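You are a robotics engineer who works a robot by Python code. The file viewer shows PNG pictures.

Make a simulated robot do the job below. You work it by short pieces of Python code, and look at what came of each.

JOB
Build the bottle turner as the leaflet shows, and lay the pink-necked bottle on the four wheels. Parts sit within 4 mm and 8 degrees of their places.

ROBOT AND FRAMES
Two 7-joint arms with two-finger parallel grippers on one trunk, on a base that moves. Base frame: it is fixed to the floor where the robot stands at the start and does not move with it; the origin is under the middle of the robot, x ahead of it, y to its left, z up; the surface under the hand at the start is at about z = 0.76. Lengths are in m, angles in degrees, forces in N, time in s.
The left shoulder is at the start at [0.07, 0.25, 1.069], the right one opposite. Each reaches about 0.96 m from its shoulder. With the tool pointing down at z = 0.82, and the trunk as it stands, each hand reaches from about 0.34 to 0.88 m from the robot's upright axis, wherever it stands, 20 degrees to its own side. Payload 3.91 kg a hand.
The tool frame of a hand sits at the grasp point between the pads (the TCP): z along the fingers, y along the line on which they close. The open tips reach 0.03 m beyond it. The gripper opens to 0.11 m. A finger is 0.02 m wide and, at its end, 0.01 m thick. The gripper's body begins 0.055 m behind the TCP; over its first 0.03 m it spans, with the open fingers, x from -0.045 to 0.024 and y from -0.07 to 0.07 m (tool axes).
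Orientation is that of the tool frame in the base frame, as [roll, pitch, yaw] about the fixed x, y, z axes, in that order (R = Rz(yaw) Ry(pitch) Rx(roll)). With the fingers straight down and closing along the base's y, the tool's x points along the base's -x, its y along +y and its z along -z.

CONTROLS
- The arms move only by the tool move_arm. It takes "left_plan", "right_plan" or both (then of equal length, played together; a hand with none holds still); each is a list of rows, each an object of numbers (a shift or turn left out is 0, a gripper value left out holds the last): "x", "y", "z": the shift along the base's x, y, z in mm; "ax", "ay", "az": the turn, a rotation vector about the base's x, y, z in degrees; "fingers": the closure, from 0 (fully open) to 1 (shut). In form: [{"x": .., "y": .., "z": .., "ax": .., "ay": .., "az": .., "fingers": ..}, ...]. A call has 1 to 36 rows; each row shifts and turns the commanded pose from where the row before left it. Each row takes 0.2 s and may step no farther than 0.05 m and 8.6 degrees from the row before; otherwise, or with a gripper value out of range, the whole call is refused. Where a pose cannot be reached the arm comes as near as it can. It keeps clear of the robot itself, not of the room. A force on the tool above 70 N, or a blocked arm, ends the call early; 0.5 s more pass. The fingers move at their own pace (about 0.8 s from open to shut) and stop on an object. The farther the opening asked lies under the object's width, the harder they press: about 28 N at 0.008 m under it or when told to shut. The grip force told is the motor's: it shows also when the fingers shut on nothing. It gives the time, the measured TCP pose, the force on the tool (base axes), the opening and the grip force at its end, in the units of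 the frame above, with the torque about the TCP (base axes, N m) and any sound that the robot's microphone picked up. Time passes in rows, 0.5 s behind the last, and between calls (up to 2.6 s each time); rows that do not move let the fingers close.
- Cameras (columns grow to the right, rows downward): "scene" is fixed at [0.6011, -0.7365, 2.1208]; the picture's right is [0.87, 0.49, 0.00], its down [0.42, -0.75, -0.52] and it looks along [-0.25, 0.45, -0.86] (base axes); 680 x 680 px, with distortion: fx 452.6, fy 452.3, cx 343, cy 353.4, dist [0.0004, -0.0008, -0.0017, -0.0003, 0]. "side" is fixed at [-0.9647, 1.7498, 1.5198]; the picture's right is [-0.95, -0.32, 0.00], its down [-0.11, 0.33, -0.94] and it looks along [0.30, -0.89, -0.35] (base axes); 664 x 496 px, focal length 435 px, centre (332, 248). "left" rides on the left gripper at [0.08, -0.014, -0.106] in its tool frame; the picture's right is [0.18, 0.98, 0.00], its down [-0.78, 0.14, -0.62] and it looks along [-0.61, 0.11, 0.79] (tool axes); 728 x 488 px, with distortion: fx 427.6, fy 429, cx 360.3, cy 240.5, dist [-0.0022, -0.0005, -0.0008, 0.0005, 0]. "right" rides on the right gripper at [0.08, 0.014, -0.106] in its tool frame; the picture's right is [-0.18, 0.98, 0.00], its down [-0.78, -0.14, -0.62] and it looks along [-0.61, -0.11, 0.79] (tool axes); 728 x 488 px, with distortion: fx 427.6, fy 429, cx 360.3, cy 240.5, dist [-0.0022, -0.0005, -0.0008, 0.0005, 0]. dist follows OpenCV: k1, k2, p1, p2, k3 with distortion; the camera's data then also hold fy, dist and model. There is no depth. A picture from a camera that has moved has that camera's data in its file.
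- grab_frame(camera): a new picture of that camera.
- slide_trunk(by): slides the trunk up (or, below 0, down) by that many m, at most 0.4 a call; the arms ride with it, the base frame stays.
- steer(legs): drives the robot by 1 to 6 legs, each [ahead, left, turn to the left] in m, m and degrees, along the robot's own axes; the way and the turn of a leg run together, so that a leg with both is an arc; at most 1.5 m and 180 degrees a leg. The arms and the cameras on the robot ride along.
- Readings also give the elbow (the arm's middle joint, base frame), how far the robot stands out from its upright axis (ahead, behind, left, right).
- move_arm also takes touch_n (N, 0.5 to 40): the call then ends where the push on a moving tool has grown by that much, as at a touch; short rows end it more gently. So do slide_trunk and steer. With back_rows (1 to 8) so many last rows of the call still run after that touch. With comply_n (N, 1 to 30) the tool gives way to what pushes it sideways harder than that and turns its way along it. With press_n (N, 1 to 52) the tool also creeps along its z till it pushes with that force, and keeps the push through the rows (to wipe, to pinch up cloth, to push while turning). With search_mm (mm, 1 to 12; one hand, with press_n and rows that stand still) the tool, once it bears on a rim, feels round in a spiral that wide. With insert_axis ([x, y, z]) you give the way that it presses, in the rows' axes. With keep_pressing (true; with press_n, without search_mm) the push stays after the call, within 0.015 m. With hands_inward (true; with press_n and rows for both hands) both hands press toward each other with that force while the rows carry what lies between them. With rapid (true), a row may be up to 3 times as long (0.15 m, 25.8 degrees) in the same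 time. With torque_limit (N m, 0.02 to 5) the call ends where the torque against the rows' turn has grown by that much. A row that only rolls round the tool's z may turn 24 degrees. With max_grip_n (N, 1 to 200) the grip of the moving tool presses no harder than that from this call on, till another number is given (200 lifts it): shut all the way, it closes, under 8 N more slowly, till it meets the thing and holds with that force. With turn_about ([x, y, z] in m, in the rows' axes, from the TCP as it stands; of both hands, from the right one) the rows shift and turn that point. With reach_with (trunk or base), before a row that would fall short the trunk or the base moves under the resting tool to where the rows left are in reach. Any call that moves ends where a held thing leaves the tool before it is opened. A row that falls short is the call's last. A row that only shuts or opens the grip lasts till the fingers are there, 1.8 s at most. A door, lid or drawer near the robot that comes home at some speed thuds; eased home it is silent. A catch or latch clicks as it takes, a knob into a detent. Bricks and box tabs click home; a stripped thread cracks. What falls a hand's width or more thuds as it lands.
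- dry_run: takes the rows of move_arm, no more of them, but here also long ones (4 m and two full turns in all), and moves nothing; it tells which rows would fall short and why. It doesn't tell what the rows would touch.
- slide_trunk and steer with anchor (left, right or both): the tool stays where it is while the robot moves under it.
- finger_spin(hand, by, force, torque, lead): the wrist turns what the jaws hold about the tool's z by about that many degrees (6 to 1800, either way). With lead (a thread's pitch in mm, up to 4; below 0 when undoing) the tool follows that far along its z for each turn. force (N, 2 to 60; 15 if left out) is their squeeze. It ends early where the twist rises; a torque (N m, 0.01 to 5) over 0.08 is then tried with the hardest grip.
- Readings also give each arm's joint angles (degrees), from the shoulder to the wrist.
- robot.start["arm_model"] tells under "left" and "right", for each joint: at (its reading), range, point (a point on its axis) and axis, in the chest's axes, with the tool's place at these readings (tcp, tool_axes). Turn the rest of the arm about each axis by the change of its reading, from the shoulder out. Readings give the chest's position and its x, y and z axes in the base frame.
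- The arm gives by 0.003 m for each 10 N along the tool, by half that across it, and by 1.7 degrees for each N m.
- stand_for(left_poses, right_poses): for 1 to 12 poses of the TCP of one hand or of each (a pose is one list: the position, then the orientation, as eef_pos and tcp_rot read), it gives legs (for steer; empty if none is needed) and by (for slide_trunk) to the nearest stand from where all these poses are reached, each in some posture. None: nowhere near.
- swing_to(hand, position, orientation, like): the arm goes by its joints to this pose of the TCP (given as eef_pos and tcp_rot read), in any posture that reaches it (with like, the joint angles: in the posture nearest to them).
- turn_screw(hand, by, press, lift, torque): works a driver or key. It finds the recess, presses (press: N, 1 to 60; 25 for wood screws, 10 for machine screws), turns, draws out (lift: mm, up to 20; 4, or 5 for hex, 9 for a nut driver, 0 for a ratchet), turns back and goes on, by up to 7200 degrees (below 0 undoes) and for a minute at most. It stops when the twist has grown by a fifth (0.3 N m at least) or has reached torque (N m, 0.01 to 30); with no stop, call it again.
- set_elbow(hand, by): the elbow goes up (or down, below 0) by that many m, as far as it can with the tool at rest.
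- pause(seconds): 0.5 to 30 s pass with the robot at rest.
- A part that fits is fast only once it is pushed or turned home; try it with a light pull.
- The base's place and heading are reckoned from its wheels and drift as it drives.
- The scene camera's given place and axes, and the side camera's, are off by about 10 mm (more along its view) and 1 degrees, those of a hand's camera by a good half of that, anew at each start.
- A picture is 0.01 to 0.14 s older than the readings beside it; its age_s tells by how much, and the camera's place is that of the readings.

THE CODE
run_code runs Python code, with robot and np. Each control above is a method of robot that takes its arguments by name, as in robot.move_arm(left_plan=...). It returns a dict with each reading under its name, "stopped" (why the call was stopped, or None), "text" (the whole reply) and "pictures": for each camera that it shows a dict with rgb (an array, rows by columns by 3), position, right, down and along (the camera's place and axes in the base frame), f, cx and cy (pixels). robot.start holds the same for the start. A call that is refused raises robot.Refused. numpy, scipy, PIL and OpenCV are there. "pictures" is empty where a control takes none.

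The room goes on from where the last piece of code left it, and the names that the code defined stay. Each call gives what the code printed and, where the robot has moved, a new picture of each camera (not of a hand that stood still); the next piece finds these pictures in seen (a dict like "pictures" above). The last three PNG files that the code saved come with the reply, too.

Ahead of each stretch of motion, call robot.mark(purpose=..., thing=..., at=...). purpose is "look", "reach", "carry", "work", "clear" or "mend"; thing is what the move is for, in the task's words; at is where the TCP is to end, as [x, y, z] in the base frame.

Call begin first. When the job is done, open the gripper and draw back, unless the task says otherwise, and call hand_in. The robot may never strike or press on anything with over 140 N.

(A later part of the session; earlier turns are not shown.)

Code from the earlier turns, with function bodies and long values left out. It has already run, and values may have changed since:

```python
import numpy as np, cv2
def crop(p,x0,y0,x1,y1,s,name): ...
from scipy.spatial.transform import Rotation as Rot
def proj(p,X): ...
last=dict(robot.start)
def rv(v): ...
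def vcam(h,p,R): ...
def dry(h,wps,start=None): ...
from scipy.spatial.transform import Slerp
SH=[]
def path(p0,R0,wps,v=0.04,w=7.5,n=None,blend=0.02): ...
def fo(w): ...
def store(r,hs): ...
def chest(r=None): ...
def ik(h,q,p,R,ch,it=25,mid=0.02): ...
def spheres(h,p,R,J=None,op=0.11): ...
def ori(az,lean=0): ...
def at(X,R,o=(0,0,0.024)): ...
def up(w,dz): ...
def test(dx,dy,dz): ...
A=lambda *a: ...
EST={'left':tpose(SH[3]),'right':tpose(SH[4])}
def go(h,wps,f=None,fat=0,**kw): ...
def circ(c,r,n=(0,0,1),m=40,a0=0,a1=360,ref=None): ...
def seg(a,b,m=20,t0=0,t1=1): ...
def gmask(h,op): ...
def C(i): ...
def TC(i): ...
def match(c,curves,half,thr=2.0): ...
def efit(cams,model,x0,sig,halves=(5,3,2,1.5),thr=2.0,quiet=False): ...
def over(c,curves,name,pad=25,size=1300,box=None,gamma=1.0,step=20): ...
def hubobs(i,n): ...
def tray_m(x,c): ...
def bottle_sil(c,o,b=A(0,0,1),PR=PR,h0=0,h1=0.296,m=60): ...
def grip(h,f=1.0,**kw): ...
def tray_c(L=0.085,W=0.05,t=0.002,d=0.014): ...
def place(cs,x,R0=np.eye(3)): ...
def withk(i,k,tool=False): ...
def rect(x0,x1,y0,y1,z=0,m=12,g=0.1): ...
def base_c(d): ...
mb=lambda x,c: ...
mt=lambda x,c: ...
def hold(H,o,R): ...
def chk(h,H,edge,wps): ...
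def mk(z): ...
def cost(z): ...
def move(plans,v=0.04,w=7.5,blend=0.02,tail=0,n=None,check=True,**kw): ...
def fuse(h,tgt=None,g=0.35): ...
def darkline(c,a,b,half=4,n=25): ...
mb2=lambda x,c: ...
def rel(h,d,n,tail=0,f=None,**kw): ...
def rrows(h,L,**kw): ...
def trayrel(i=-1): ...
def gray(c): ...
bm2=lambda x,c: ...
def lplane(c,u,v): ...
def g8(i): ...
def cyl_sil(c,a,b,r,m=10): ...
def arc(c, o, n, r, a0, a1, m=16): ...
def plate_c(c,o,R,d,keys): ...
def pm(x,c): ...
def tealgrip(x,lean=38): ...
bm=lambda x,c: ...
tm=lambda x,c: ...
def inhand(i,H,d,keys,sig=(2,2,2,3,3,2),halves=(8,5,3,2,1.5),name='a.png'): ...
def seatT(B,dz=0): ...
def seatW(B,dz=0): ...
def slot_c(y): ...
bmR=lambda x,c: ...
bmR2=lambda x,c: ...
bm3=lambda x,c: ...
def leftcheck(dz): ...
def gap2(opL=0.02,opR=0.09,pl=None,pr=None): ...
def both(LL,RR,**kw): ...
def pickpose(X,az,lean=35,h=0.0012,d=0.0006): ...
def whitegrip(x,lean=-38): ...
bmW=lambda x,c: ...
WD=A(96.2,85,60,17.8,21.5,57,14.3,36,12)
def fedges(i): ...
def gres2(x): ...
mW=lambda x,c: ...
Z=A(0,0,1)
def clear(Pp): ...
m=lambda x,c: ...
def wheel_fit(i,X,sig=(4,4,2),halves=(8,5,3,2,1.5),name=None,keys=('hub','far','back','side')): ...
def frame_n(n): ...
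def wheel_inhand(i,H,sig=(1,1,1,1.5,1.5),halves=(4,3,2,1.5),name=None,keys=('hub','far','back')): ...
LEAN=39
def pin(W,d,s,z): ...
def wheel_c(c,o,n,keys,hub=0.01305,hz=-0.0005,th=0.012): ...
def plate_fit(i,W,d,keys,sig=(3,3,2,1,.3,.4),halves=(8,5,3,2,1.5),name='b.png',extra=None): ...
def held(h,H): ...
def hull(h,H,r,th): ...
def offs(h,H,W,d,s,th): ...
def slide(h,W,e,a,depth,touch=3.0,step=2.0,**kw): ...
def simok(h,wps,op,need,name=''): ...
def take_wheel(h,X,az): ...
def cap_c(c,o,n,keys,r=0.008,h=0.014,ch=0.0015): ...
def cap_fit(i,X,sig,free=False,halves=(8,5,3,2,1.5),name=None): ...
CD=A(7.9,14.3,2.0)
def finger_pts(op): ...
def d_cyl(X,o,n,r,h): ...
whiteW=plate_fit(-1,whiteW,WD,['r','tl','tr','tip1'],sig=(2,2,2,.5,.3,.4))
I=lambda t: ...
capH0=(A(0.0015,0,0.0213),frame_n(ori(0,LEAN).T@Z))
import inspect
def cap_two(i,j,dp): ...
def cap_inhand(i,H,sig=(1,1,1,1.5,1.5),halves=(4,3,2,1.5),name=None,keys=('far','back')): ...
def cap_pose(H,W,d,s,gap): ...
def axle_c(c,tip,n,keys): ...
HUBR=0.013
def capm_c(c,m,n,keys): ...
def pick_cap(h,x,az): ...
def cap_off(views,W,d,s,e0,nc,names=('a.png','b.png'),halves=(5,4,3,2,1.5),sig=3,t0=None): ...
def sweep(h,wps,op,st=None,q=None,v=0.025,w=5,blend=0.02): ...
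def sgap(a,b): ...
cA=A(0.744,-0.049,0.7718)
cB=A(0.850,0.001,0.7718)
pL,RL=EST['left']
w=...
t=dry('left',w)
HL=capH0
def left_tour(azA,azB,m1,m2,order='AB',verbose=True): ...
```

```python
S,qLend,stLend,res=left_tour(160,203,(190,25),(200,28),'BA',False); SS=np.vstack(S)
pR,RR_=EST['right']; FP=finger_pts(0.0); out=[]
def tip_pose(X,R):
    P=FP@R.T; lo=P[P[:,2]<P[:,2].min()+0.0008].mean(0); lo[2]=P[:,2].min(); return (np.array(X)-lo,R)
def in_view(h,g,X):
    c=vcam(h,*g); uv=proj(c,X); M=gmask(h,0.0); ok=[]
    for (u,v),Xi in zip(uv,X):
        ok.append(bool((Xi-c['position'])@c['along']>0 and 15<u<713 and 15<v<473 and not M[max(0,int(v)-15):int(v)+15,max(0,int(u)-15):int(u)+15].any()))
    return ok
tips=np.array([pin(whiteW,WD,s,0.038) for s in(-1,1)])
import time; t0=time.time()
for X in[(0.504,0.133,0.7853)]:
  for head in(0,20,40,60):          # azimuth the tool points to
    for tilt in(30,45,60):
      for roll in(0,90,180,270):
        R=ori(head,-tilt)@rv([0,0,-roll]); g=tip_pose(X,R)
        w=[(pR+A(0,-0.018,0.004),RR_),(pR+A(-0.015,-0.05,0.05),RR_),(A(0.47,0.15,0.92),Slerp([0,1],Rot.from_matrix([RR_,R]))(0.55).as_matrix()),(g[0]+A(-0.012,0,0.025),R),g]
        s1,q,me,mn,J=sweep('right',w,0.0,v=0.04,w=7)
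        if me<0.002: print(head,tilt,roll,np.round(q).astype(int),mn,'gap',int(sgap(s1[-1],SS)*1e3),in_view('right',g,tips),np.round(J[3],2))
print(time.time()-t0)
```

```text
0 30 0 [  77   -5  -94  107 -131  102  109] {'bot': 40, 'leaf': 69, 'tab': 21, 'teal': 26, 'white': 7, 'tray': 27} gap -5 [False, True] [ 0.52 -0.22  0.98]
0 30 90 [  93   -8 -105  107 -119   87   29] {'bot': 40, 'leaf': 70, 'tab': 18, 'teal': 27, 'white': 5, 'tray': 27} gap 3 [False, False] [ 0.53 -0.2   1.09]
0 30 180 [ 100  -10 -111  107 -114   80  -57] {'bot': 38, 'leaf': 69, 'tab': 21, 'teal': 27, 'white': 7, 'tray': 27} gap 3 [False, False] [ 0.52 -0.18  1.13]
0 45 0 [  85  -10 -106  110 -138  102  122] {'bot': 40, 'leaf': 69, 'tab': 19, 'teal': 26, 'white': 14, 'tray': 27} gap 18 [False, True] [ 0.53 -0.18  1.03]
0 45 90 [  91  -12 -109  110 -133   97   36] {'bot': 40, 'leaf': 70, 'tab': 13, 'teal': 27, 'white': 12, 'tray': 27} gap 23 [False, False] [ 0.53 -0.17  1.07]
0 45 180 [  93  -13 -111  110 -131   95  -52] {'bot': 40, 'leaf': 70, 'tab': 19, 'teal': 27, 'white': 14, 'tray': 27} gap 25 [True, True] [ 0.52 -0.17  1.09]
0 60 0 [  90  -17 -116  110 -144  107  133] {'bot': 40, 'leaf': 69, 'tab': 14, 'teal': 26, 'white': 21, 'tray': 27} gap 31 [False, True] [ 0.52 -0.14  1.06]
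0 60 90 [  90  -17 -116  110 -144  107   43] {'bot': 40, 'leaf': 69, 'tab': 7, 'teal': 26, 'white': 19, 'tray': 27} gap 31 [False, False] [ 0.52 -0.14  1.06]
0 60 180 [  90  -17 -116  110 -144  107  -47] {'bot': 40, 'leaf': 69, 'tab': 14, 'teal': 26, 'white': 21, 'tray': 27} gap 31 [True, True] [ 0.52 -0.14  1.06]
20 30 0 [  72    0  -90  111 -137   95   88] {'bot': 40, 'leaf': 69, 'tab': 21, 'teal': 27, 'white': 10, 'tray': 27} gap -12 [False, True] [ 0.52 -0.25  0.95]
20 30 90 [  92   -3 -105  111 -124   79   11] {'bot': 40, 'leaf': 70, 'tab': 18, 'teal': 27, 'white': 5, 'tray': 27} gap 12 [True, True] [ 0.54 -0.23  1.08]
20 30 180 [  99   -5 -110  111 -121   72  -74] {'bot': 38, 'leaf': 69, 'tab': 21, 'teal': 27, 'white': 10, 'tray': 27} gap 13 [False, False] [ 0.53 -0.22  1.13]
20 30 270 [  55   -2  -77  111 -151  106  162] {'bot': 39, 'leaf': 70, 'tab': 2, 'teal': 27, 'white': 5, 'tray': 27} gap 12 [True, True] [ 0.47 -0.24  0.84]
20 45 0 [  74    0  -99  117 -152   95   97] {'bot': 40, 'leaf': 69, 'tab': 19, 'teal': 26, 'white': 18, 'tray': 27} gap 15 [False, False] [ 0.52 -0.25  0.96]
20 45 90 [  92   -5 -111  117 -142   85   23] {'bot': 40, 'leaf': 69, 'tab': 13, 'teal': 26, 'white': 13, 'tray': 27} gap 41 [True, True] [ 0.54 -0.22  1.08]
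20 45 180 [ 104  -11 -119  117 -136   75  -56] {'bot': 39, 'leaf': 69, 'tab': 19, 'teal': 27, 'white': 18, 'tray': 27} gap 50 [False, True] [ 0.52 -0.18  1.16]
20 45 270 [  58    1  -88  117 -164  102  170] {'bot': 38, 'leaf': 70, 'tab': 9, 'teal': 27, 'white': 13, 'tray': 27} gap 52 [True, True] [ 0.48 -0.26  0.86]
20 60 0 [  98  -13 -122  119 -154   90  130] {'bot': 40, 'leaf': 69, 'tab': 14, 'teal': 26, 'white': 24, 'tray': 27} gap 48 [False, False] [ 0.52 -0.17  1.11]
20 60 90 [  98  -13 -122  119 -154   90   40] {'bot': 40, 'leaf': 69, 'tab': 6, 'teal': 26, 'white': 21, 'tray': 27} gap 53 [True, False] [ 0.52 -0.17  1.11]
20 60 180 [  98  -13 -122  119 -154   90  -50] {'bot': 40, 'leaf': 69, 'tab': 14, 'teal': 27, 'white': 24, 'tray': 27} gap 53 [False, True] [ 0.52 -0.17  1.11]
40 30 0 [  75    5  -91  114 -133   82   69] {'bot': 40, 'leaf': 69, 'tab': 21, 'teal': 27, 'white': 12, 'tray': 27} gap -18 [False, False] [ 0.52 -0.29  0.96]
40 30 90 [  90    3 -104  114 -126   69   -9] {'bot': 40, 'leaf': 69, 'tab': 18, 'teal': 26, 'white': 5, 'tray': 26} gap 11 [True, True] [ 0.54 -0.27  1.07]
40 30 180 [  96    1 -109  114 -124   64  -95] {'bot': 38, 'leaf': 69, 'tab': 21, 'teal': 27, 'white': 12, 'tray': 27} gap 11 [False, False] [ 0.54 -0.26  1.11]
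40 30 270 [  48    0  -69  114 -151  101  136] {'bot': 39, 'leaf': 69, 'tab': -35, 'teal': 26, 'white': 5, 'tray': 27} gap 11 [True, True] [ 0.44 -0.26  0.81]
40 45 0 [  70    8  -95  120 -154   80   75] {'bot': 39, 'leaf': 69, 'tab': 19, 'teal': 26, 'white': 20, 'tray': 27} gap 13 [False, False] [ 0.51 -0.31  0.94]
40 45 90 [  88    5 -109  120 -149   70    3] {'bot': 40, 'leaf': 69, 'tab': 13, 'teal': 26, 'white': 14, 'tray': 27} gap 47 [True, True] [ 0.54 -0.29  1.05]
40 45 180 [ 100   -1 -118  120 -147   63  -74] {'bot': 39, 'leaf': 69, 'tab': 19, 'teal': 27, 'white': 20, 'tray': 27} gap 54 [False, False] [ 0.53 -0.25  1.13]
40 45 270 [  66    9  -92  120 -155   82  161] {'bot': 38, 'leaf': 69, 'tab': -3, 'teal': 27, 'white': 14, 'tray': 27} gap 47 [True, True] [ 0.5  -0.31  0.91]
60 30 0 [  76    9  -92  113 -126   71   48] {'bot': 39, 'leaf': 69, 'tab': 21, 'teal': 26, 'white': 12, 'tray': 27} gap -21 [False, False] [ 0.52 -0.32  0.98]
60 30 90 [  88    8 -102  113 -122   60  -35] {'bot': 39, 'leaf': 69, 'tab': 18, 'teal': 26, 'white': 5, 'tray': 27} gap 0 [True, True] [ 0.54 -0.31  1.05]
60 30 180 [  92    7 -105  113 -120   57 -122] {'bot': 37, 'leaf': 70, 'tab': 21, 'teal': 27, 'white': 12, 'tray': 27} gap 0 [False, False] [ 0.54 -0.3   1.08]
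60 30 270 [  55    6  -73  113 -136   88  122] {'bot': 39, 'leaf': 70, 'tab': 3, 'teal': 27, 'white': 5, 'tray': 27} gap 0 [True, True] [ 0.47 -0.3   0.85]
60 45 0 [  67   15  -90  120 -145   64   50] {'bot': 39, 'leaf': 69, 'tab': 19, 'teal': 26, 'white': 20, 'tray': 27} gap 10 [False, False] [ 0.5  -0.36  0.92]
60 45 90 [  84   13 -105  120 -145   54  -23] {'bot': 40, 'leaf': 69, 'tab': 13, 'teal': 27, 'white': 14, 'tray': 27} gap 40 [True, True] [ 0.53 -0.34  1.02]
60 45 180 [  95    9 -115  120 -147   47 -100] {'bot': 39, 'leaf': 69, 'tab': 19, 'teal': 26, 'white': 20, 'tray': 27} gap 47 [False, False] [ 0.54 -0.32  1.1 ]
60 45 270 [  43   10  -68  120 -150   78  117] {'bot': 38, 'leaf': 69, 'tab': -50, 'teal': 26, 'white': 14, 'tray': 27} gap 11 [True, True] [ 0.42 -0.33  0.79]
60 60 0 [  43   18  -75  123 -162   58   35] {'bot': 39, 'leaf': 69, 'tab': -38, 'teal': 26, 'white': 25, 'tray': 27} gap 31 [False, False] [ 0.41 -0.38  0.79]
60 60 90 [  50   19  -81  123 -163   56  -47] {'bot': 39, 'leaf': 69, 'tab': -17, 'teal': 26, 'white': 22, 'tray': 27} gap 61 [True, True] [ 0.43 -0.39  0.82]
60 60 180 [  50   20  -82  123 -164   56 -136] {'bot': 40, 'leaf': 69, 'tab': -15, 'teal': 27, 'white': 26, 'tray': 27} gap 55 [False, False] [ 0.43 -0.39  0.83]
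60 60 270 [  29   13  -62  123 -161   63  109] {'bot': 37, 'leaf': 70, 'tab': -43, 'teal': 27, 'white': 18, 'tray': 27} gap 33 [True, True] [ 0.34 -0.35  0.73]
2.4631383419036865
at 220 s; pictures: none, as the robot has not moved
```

```python
Rh=ori(22,-47)@rv([0,0,-90]); gh=tip_pose((0.504,0.134,0.7853),Rh)
pR,RR_=EST['right']
w=[(pR+A(0,-0.018,0.004),RR_),(pR+A(-0.015,-0.05,0.05),RR_),(A(0.47,0.15,0.92),Slerp([0,1],Rot.from_matrix([RR_,Rh]))(0.55).as_matrix()),(gh[0]+A(-0.012,0,0.028),Rh),up(gh,0.005)]
s1,q,me,mn,J=sweep('right',w,0.0,v=0.015,w=3); print(np.round(q),me,mn,sgap(s1[-1],SS),in_view('right',gh,tips))
s2=sweep('right',w[:3],0.032,v=0.015,w=3); print(s2[3])
chk('right',(np.zeros(3),np.eye(3)),FP[::7],w)
assert me<0.001 and mn['white']>=10 and mn['bot']>25
robot.mark(purpose='clear',thing='cap',at=[float(v) for v in w[1][0]])
r=grip('right',fo(0.032))
robot.mark(purpose='reach',thing='base',at=[float(v) for v in gh[0]])
pL,RL=EST['left']
r=move({'right':(w,1.0,0.35),'left':([(pL+A(0,0.0,0.036),RL)],None,0)},blend=0.02)
```

```text
[  92.   -4. -111.  118. -144.   84.   22.] 1.0286276421899971e-07 {'bot': 40, 'leaf': 66, 'tab': 18, 'teal': 18, 'white': 14, 'tray': 22} 0.04233989378292932 [True, True]
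{'bot': 40, 'leaf': 66, 'tab': 36, 'teal': 18, 'white': 33, 'tray': 22}
part clearance {'bot': 0.273, 'leaf': 0.088, 'tab': 0.005, 'teal': -0.003, 'white': 0.001, 'tray': 0.006}
t 221.0 stopped: None base [0.0705, -0.0227, 0.0] chest z 1.069
  right [0.6011, 0.3555, 0.8296] [179.7, -50.9, 90.6] F [0.0, 0.7, -0.4] T [0.03, -0.02, -0.03] op 0.0316 g 0.1 
    q [69.3, -15.5, -81.0, 63.2, -98.8, 44.3, -20.5] elb [0.4958, -0.1482, 0.9366]
  * left_mean force [-0.26, 2.34, 24.65]
  * left_still pressing with 25
  * right_mean force [0.1, 0.59, 0.24]
  * right joints allow a turn about the tool's z of [190.0, -150.0]
shot 108 right
   right err mm [ 1.1 -1.1 -0.1] deg [-0.01  0.02  0.04]
t 224.7 stopped: None base [0.0705, -0.0227, 0.0] chest z 1.0674
  right [0.491, 0.1265, 0.8186] [133.2, 0.2, 112.0] F [-0.8, 0.2, 0.1] T [0.0, -0.02, 0.01] op 0.0001 g 21.6 
    q [89.9, -3.5, -109.4, 118.7, -145.6, 86.8, 20.0] elb [0.538, -0.233, 1.0583]
  left [0.525, 0.4226, 0.9212] [180.0, 32.0, 179.9] F [-0.3, -0.4, 0.5] T [0.01, -0.04, -0.01] op 0.0 g 21.6 
    q [56.3, 98.2, -55.8, 133.3, 73.0, -62.4, 41.9] elb [0.1107, 0.6232, 1.1014]
  * left joints allow a turn about the tool's z of [210.0, -130.0]
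  * right joints allow a turn about the tool's z of [180.0, -100.0]
shot 109 right
   right err mm [-0.3 -1.9 -0.2] deg [-0.27  0.06  0.05]
shot 110 left
   left err mm [  0.2  -0.4 -10.7] deg [-0.36  0.99 -0.03]
at 225 s; pictures: scene, right, left, side
```

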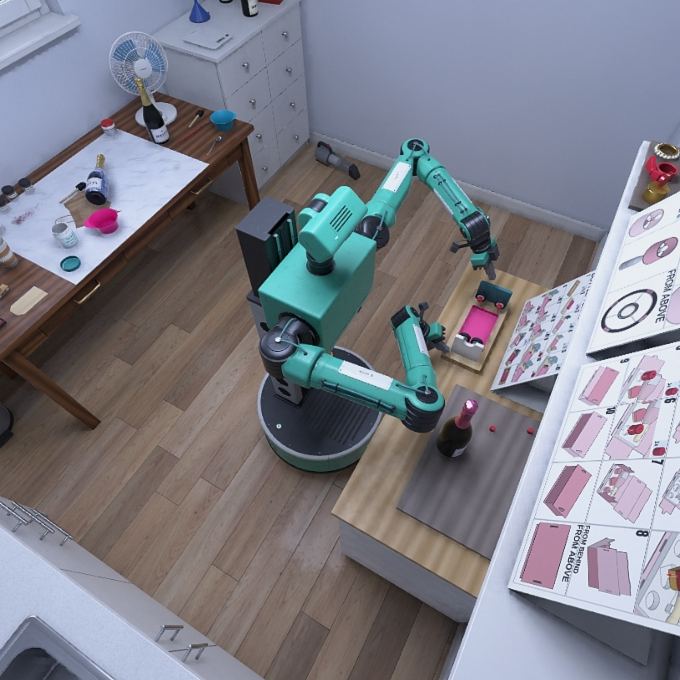

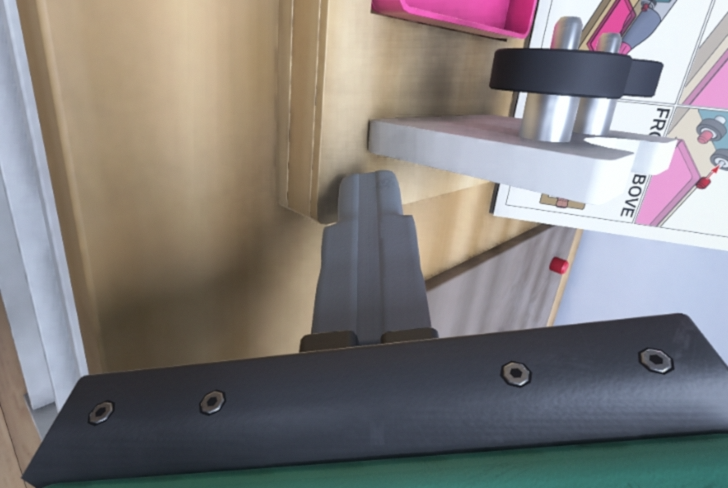

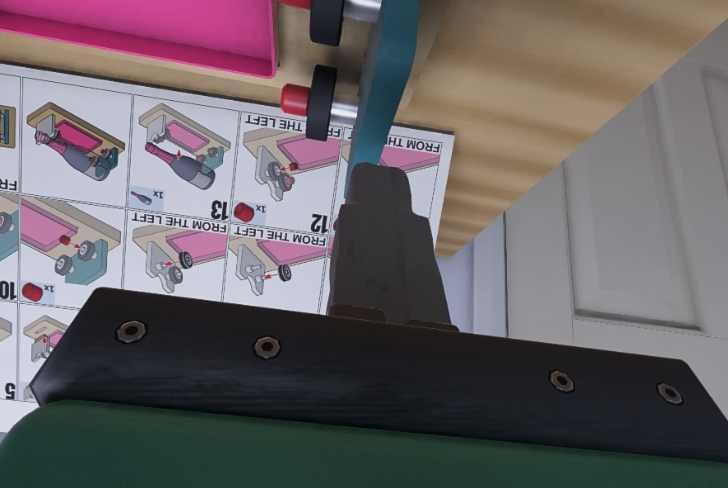

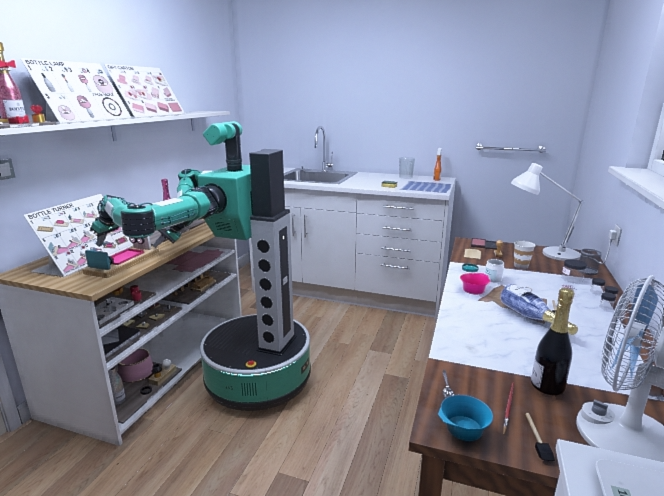

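```python
c=C(109)
bc=[seg((0.495,0.119,0.7853),(0.494,0.22,0.7853)),seg((0.495,0.119,0.7853),(0.635,0.12,0.7853))]
over(c,bc+plate_c(c,*whiteW,WD,['l','r','Br','pin'])+[circ(A(0.504,0.132,0.7853),0.002,Z)],'a.png',box=(250,0,700,260))
azB=203; g=pickpose(cB,azB,LEAN,0.003); pL,RL=EST['left']
w=[(A(0.555,0.25,0.965),ori(190,25)),(A(0.70,0.02,0.93),ori(200,28)),(A(0.79,-0.003,0.88),ori(azB,35)),up(g,0.033)]
s1,q,me,mn,J=sweep('left',w,0.032,v=0.015,w=3); sR=sweep('right',[up(EST['right'],-0.005)],0.0)[0][-1]; gp=sgap(sR,np.vstack(s1)); print(np.round(q),me,mn,gp)
assert me<0.001 and min(mn['bot'],mn['leaf'],mn['white'])>=20 and gp>0.025
robot.mark(purpose='reach',thing='cap',at=[float(v) for v in g[0]])
r=go('left',w,f=fo(0.032),fat=0.3,blend=0.025)
x=cap_fit(len(SH)-1,cB+A(0,0,CD[1]/1e3),[4,4,1.0],halves=(12,8,5,3,2,1.5),name='b.png')
```

```text
[ 81.   8. -88.  69.  42. -84.  87.] 9.677764814122727e-07 {'bot': 35, 'leaf': 34, 'tab': 42, 'teal': 46, 'white': 63, 'tray': 116} 0.0563033023685514
t 229.2 stopped: None base [0.0705, -0.0227, 0.0] chest z 1.0695
  left [0.8383, -0.0048, 0.8371] [-179.8, 38.9, -156.7] F [-0.1, -0.8, -0.6] T [0.02, 0.04, -0.02] op 0.0321 g 0.2 
    q [80.2, 8.4, -86.7, 70.3, 41.3, -85.6, 87.2] elb [0.5347, 0.2636, 0.9986]
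  * left joints allow a turn about the tool's z of [270.0, -90.0]
shot 111 left
   left err mm [-0.9 -1.2  0.1] deg [-0.2   0.16  0.16]
fit [850.01   1.91 786.19   7.9   14.3    2.  ] sd [0.48 0.31 0.37 0.01 0.01 0.01] n 64 med px 0.17
at 229 s; pictures: scene, left, side, a.png, b.png
```

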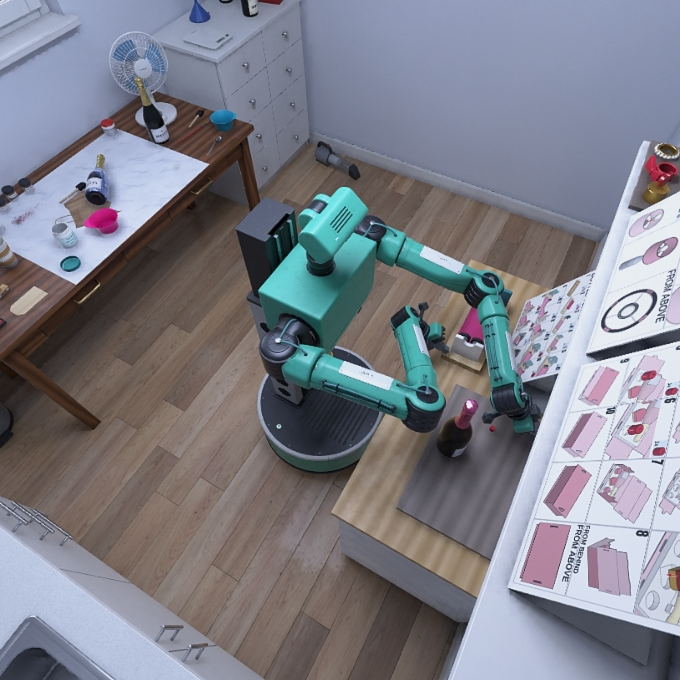

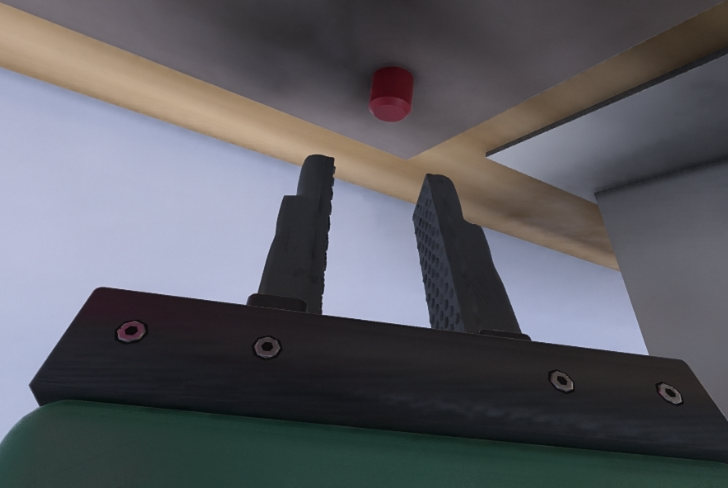

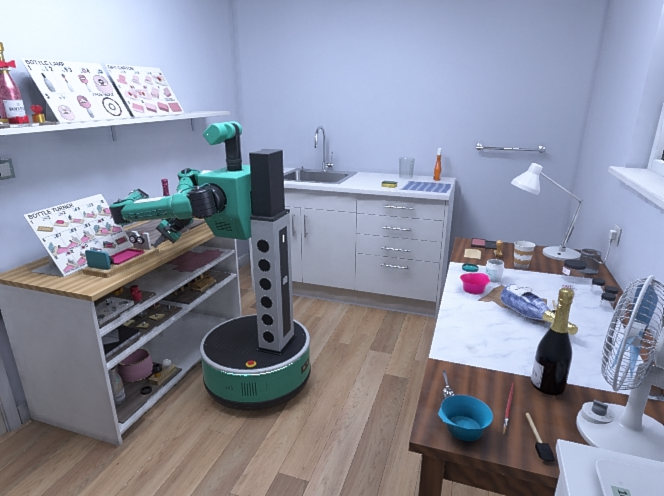

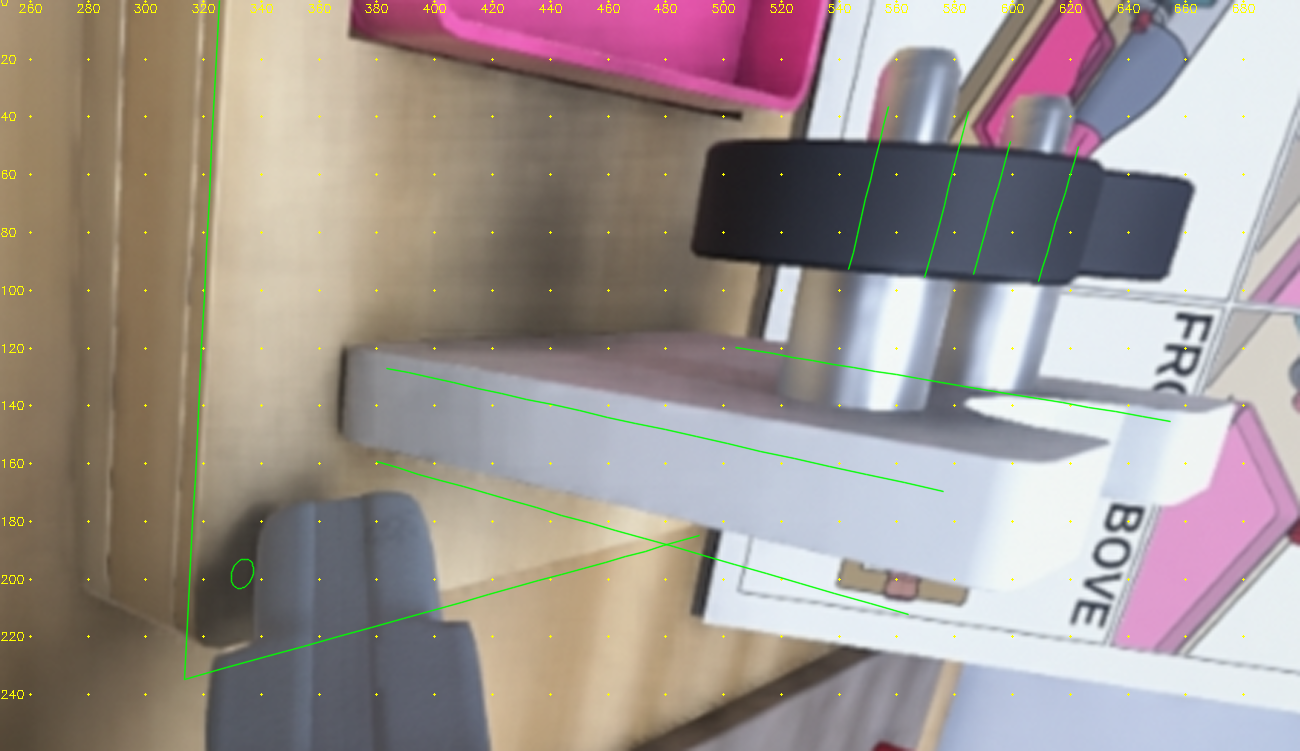

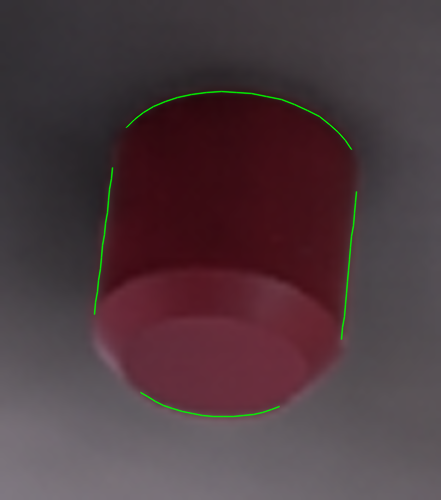

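```python
H=pick_cap('left',x,azB); print(H[0])
assert 0.0135<last['left_opening']<0.0165 and np.linalg.norm(H[0]-capH0[0])<0.0025
pre=cap_pose(H,whiteW,WD,-1,0.007); p,R=EST['left']
w=[(p+A(-0.003,0,0.03),R),(A(0.79,-0.003,0.88),ori(azB,35)),(A(0.70,0.025,0.93),ori((242+2*azB)/3,22)),(A(0.59,0.16,0.96),ori(242,-10)),(pre[0]+A(0,0.03,0.05),pre[1]),pre]
s1,q,me,mn,J=sweep('left',w,0.015,v=0.015,w=3,blend=0.025); gp=sgap(sR,np.vstack(s1)); print(np.round(q),me,mn,gp)
assert me<0.001 and min(mn['bot'],mn['leaf'],mn['white'])>=18 and gp>0.025
robot.mark(purpose='carry',thing='cap',at=[float(v) for v in pre[0]])
r=go('left',w,blend=0.025); assert not r['bad']
robot.mark(purpose='work',thing='base',at=[float(v) for v in gh[0]])
r=rrows('right',[(0.5,1,-2),(0.5,1,-2)]+[(0,0,0)]*4,press_n=25,insert_axis=[0,0,-1],keep_pressing=True); iR=len(SH)-1
fuse('left',EST['left']); iL=len(SH)-1
e,a=offs('left',H,whiteW,WD,-1,CD[1]/1e3)
crop(SH[iR]['pic'],480,0,700,150,5,'a.png'); crop(SH[iL]['pic'],300,80,450,230,6,'b.png')
```

```text
t 230.4 stopped: None base [0.0706, -0.0227, 0.0] chest z 1.0695
  left [0.8373, -0.0035, 0.8028] [179.9, 39.3, -156.8] F [0.3, 0.4, -1.1] T [0.0, 0.0, -0.02] op 0.0321 g 0.1 
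    q [77.5, 8.2, -87.7, 69.2, 38.7, -83.4, 88.2] elb [0.5291, 0.2624, 0.982]
  * left joints allow a turn about the tool's z of [270.0, -90.0]
shot 112 left
   left err mm [-1.3 -0.1 -0.4] deg [ 0.17 -0.17  0.27]
fit [849.58   1.4  787.25   7.9   14.3    2.  ] sd [0.49 0.3  0.23 0.01 0.01 0.01] n 63 med px 0.13
cap top in tool [ 1.4263 -0.4591 20.5388]
t 231.0 stopped: None base [0.0705, -0.0227, 0.0] chest z 1.0695
  left [0.8386, -0.004, 0.8054] [179.8, 39.1, -156.7] F [0.0, -0.7, -0.2] T [0.02, 0.03, 0.01] op 0.0149 g 28.2 
    q [77.5, 8.2, -87.6, 69.1, 38.8, -83.4, 88.1] elb [0.5276, 0.2628, 0.9888]
  * left_mean force [0.07, 0.08, -0.1]
  * right_mean force [-0.09, -0.1, 0.01]
  * left joints allow a turn about the tool's z of [270.0, -90.0]
shot 113 left
   left err mm [ 0.4 -0.4  1.2] deg [0.08 0.05 0.2 ]
fit [ 0.01  0.08 -0.32 -0.03 -0.  ] sd [0.15 0.41 0.18 0.29 0.3 ] n 32 med px 0.09
[0.0017 0.     0.0207]
[ 55.  68. -62. 109. 121. -61. 115.] 9.724714815288949e-09 {'bot': 35, 'leaf': 34, 'tab': 14, 'teal': 61, 'white': 25, 'tray': 45} 0.04556658174412588
t 236.3 stopped: None base [0.0705, -0.0226, 0.0] chest z 1.0674
  left [0.589, 0.2348, 0.8559] [-179.7, -51.1, -89.9] F [-0.4, -0.8, 0.1] T [0.0, 0.02, 0.03] op 0.0149 g 28.1 
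    q [56.2, 68.7, -62.8, 109.3, 121.7, -60.7, 115.6] elb [0.2811, 0.5922, 0.9858]
  * left joints allow a turn about the tool's z of [290.0, -60.0]
shot 114 left
   left err mm [1.  0.5 1.2] deg [ 0.02 -0.14  0.04]
t 237.7 stopped: None base [0.0706, -0.0227, 0.0] chest z 1.0673
  right [0.4903, 0.1275, 0.813] [132.1, 0.3, 112.0] F [0.0, -5.7, 23.7] T [0.04, -0.36, 0.03] op 0.0001 g 21.8 
    q [89.7, -4.1, -110.7, 118.1, -147.1, 86.7, 21.0] elb [0.5407, -0.229, 1.0612]
  * left_mean force [-0.14, -0.2, 0.25]
  * right_mean force [0.0, -4.93, 27.12]
  * right_still pressing with 25
  * right joints allow a turn about the tool's z of [170.0, -100.0]
shot 115 right
shot 116 left
   left err mm [-0.4  0.3  0.8] deg [ 0.02 -0.14 -0.  ]
lead face - pin tip (across, up, out) mm [-0.21  0.67  7.3 ] turn needed [-0.01 -0.   -0.01]
at 238 s; pictures: scene, right, left, side, a.png, b.png
```

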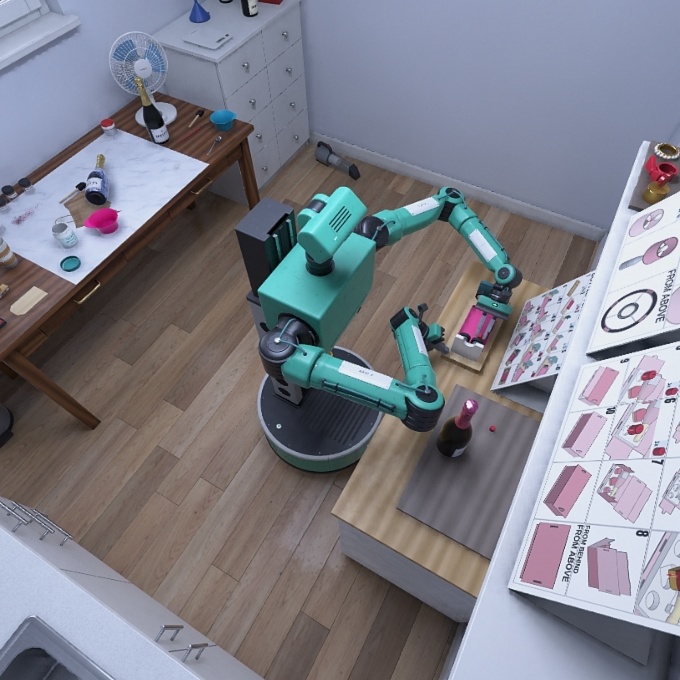

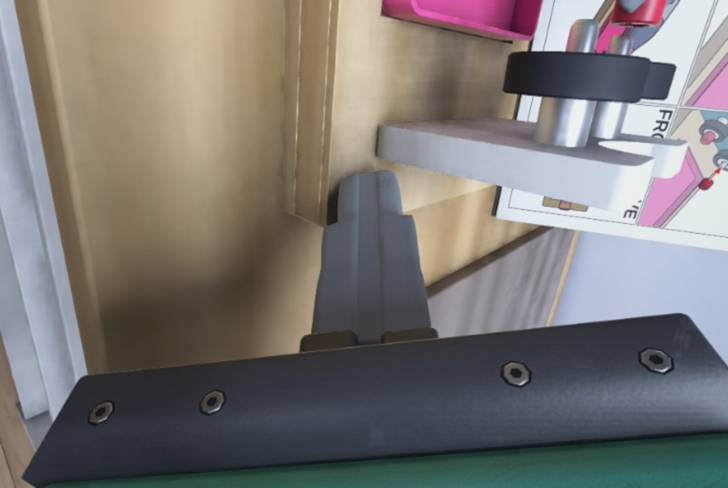

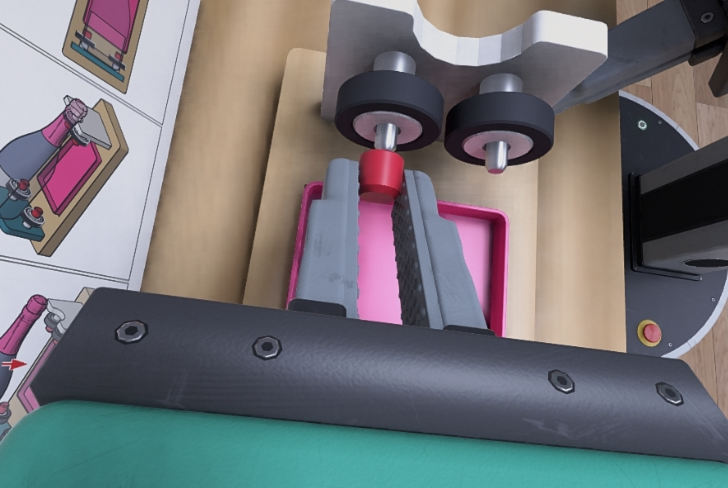

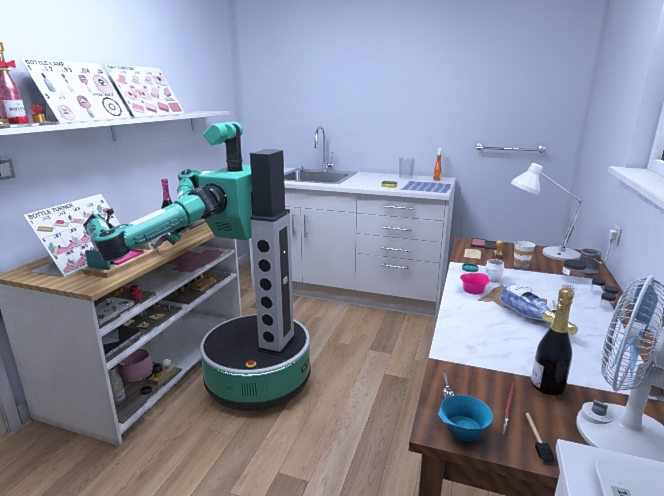

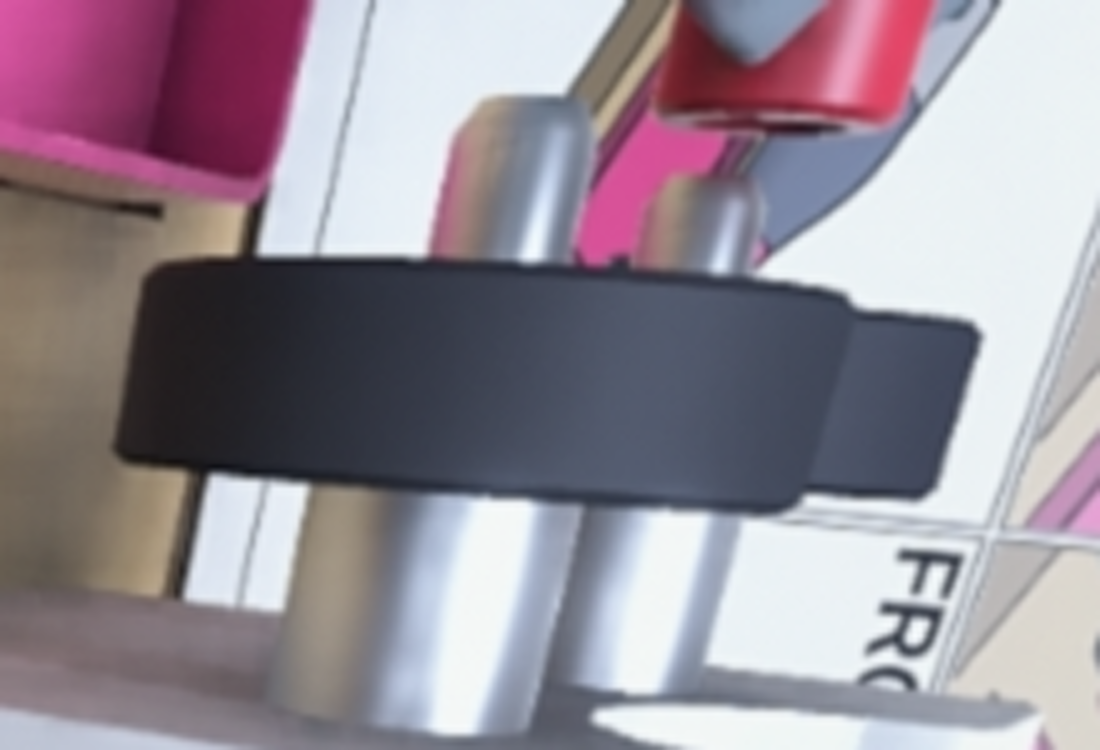

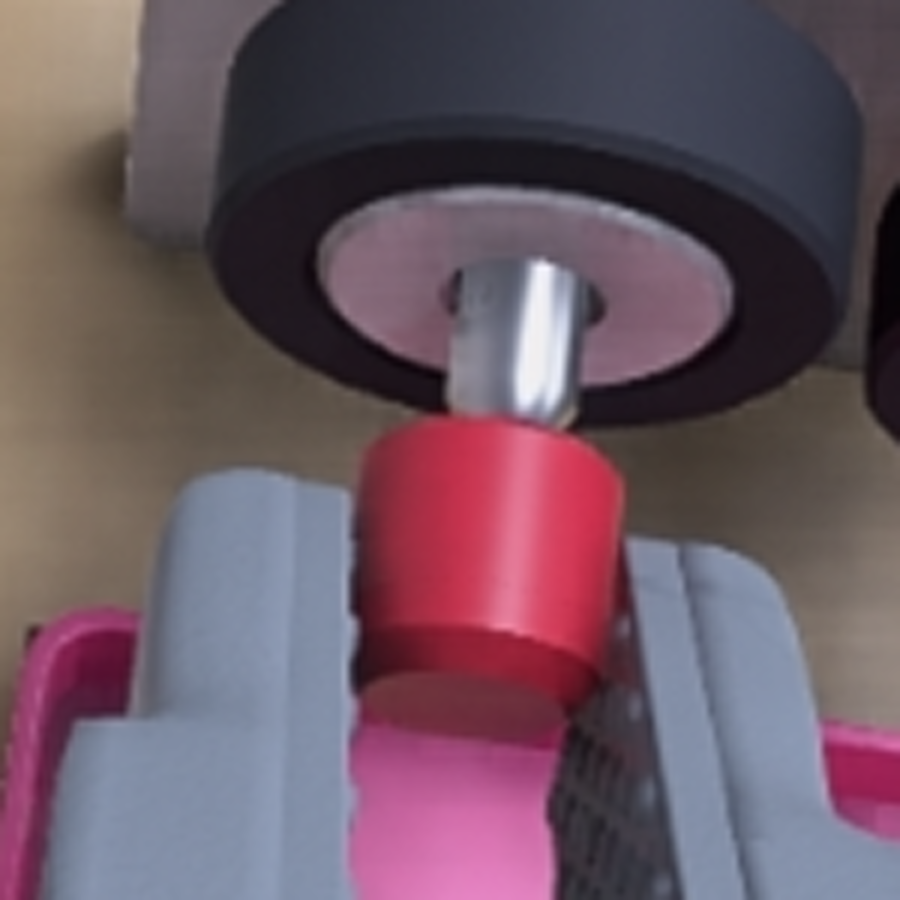

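```python
def axle_c(c,tip,n,keys):
    q=lambda z:tip+n*(z-36)/1e3; out=[]
    for nm,z0,z1,r in(('pin',29,33,0.004),('boss',2,12,0.008),('tyre',16,24.5,0.020)):
        s=cyl_sil(c,q(z0),q(z1),r,8)
        if nm in keys: out+=s
        for j in(0,1):
            if nm+str(j) in keys: out.append(s[j])
    if 'hub' in keys: out.append(arc(c,q(26.3),n,HUBR,-125,125,24))
    if 'rim' in keys: out.append(arc(c,q(26.3),n,0.0195,-60,60,14))
    if 'tip' in keys: out.append(arc(c,q(36),n,0.0026,-60,60,6))
    return out
c=C(iR); print([proj(c,k).mean(0) for k in axle_c(c,pin(whiteW,WD,-1,0.036),whiteW[1][:,2],['tyre'])])
j=int(np.argmax([proj(c,k).mean(0)[0] for k in axle_c(c,pin(whiteW,WD,-1,0.036),whiteW[1][:,2],['tyre'])]))
x=cap_off([(iL,['pin','hub','tyre'],['back','far','sm']),(iR,['pin','tip',f'boss{j}',f'tyre{j}'],['back','sm'])],whiteW,WD,-1,A(-0.8,3,4),held('left',H)[1][:,2],t0=[(0.5,-1,2.5,0),(0,-0.5,2,0)],halves=(7,5,4,3,2,1.5))
```

```text
[array([557.7743,  81.8238]), array([675.1136,  93.3069])]
fit [-1.05  2.86  3.87  0.95 -1.72  3.28  0.22  0.11 -2.31  2.25 -0.23 -0.21 -0.19] sd [0.12 0.15 0.7  0.1  0.42 0.29 0.7  1.02 0.23 0.18 0.7  0.37 0.31] n 135 med px 0.25
at 238 s; pictures: a.png, b.png
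```

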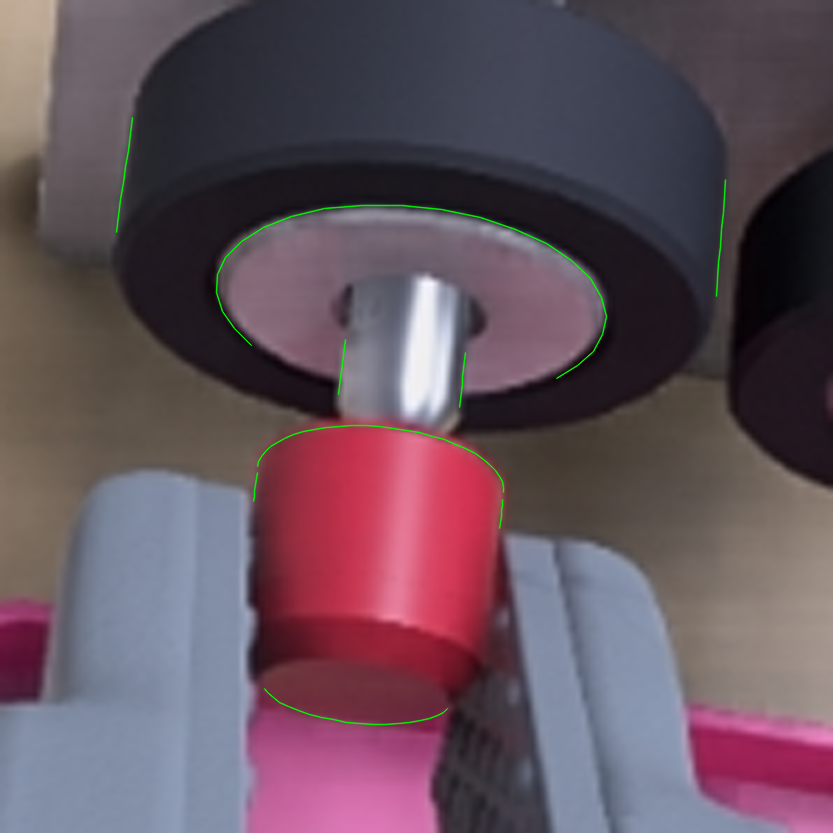

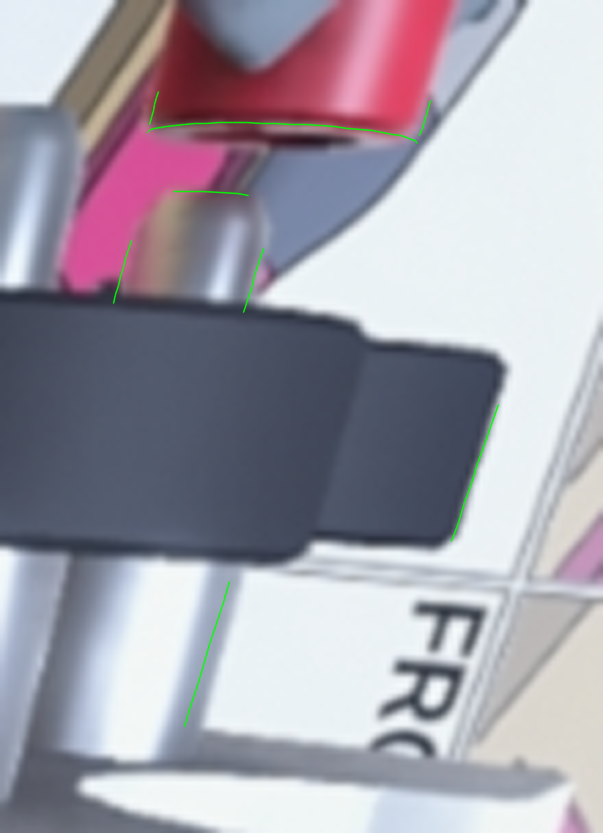

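```python
def seat_cap(h,W,e,back=2.6):
    n=-W[1][:,2]; p0=EST[h][0].copy()
    robot.mark(purpose='carry',thing='cap',at=[float(v) for v in p0+n*(e[2]+9)/1e3-W[1][:,:2]@e[:2]/1e3])
    r=slide(h,W,e,A(0,0,0),9.0,touch=4); sn='snap' in str(r.get('heard'))
    went=(EST[h][0]-p0)@n*1e3; print('went',went)
    if went>e[2]+5.5:
        p1=EST[h][0].copy()
        robot.mark(purpose='work',thing='cap',at=[float(v) for v in p1+n*0.0015])
        r=rrows(h,[(0,0,0)]*5,press_n=15,insert_axis=[float(v) for v in n]); print('went',(EST[h][0]-p1)*1e3)
        sn=sn or 'snap' in str(r.get('heard'))
        if sn:
            p2=EST[h][0].copy()
            r=rrows(h,[tuple(-n*back)]*3+[(0,0,0)]*2); print('went',(EST[h][0]-p2)*1e3)
    return sn
print('snap:',seat_cap('left',whiteW,A(-1.05,2.75,3.6)))
fuse('right',EST['right'])
crop(SH[-1]['pic'],480,0,728,220,4,'a.png'); crop(SH[-2]['pic'],300,80,580,250,4,'b.png')
```

```text
t 240.2 stopped: stopped in row 10 (left hand): the force on the tool changed by as much as was asked; the commanded pose now lies on the row's line, as far along as the tool got base [0.0705, -0.0227, 0.0] chest z 1.0673
  left [0.5865, 0.2256, 0.8536] [-179.5, -51.2, -90.0] F [-0.5, 1.7, 1.9] T [-0.06, 0.0, -0.04] op 0.0149 g 28.1 
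    q [56.0, 67.9, -63.0, 109.5, 120.9, -60.0, 116.3] elb [0.2824, 0.5914, 0.9824]
  * right_still pressing with 25
  * left joints allow a turn about the tool's z of [290.0, -60.0]
  * stopped in row 10 (left hand) the force on the tool changed by as much as was asked; the commanded pose now lies on the row's line, as far along as the tool got
shot 117 left
went 8.182041739974583
snap: False
shot 118 right
   right err mm [0. 0. 0.] deg [-0.02  0.03 -0.02]
at 240 s; pictures: scene, left, side, a.png, b.png
```

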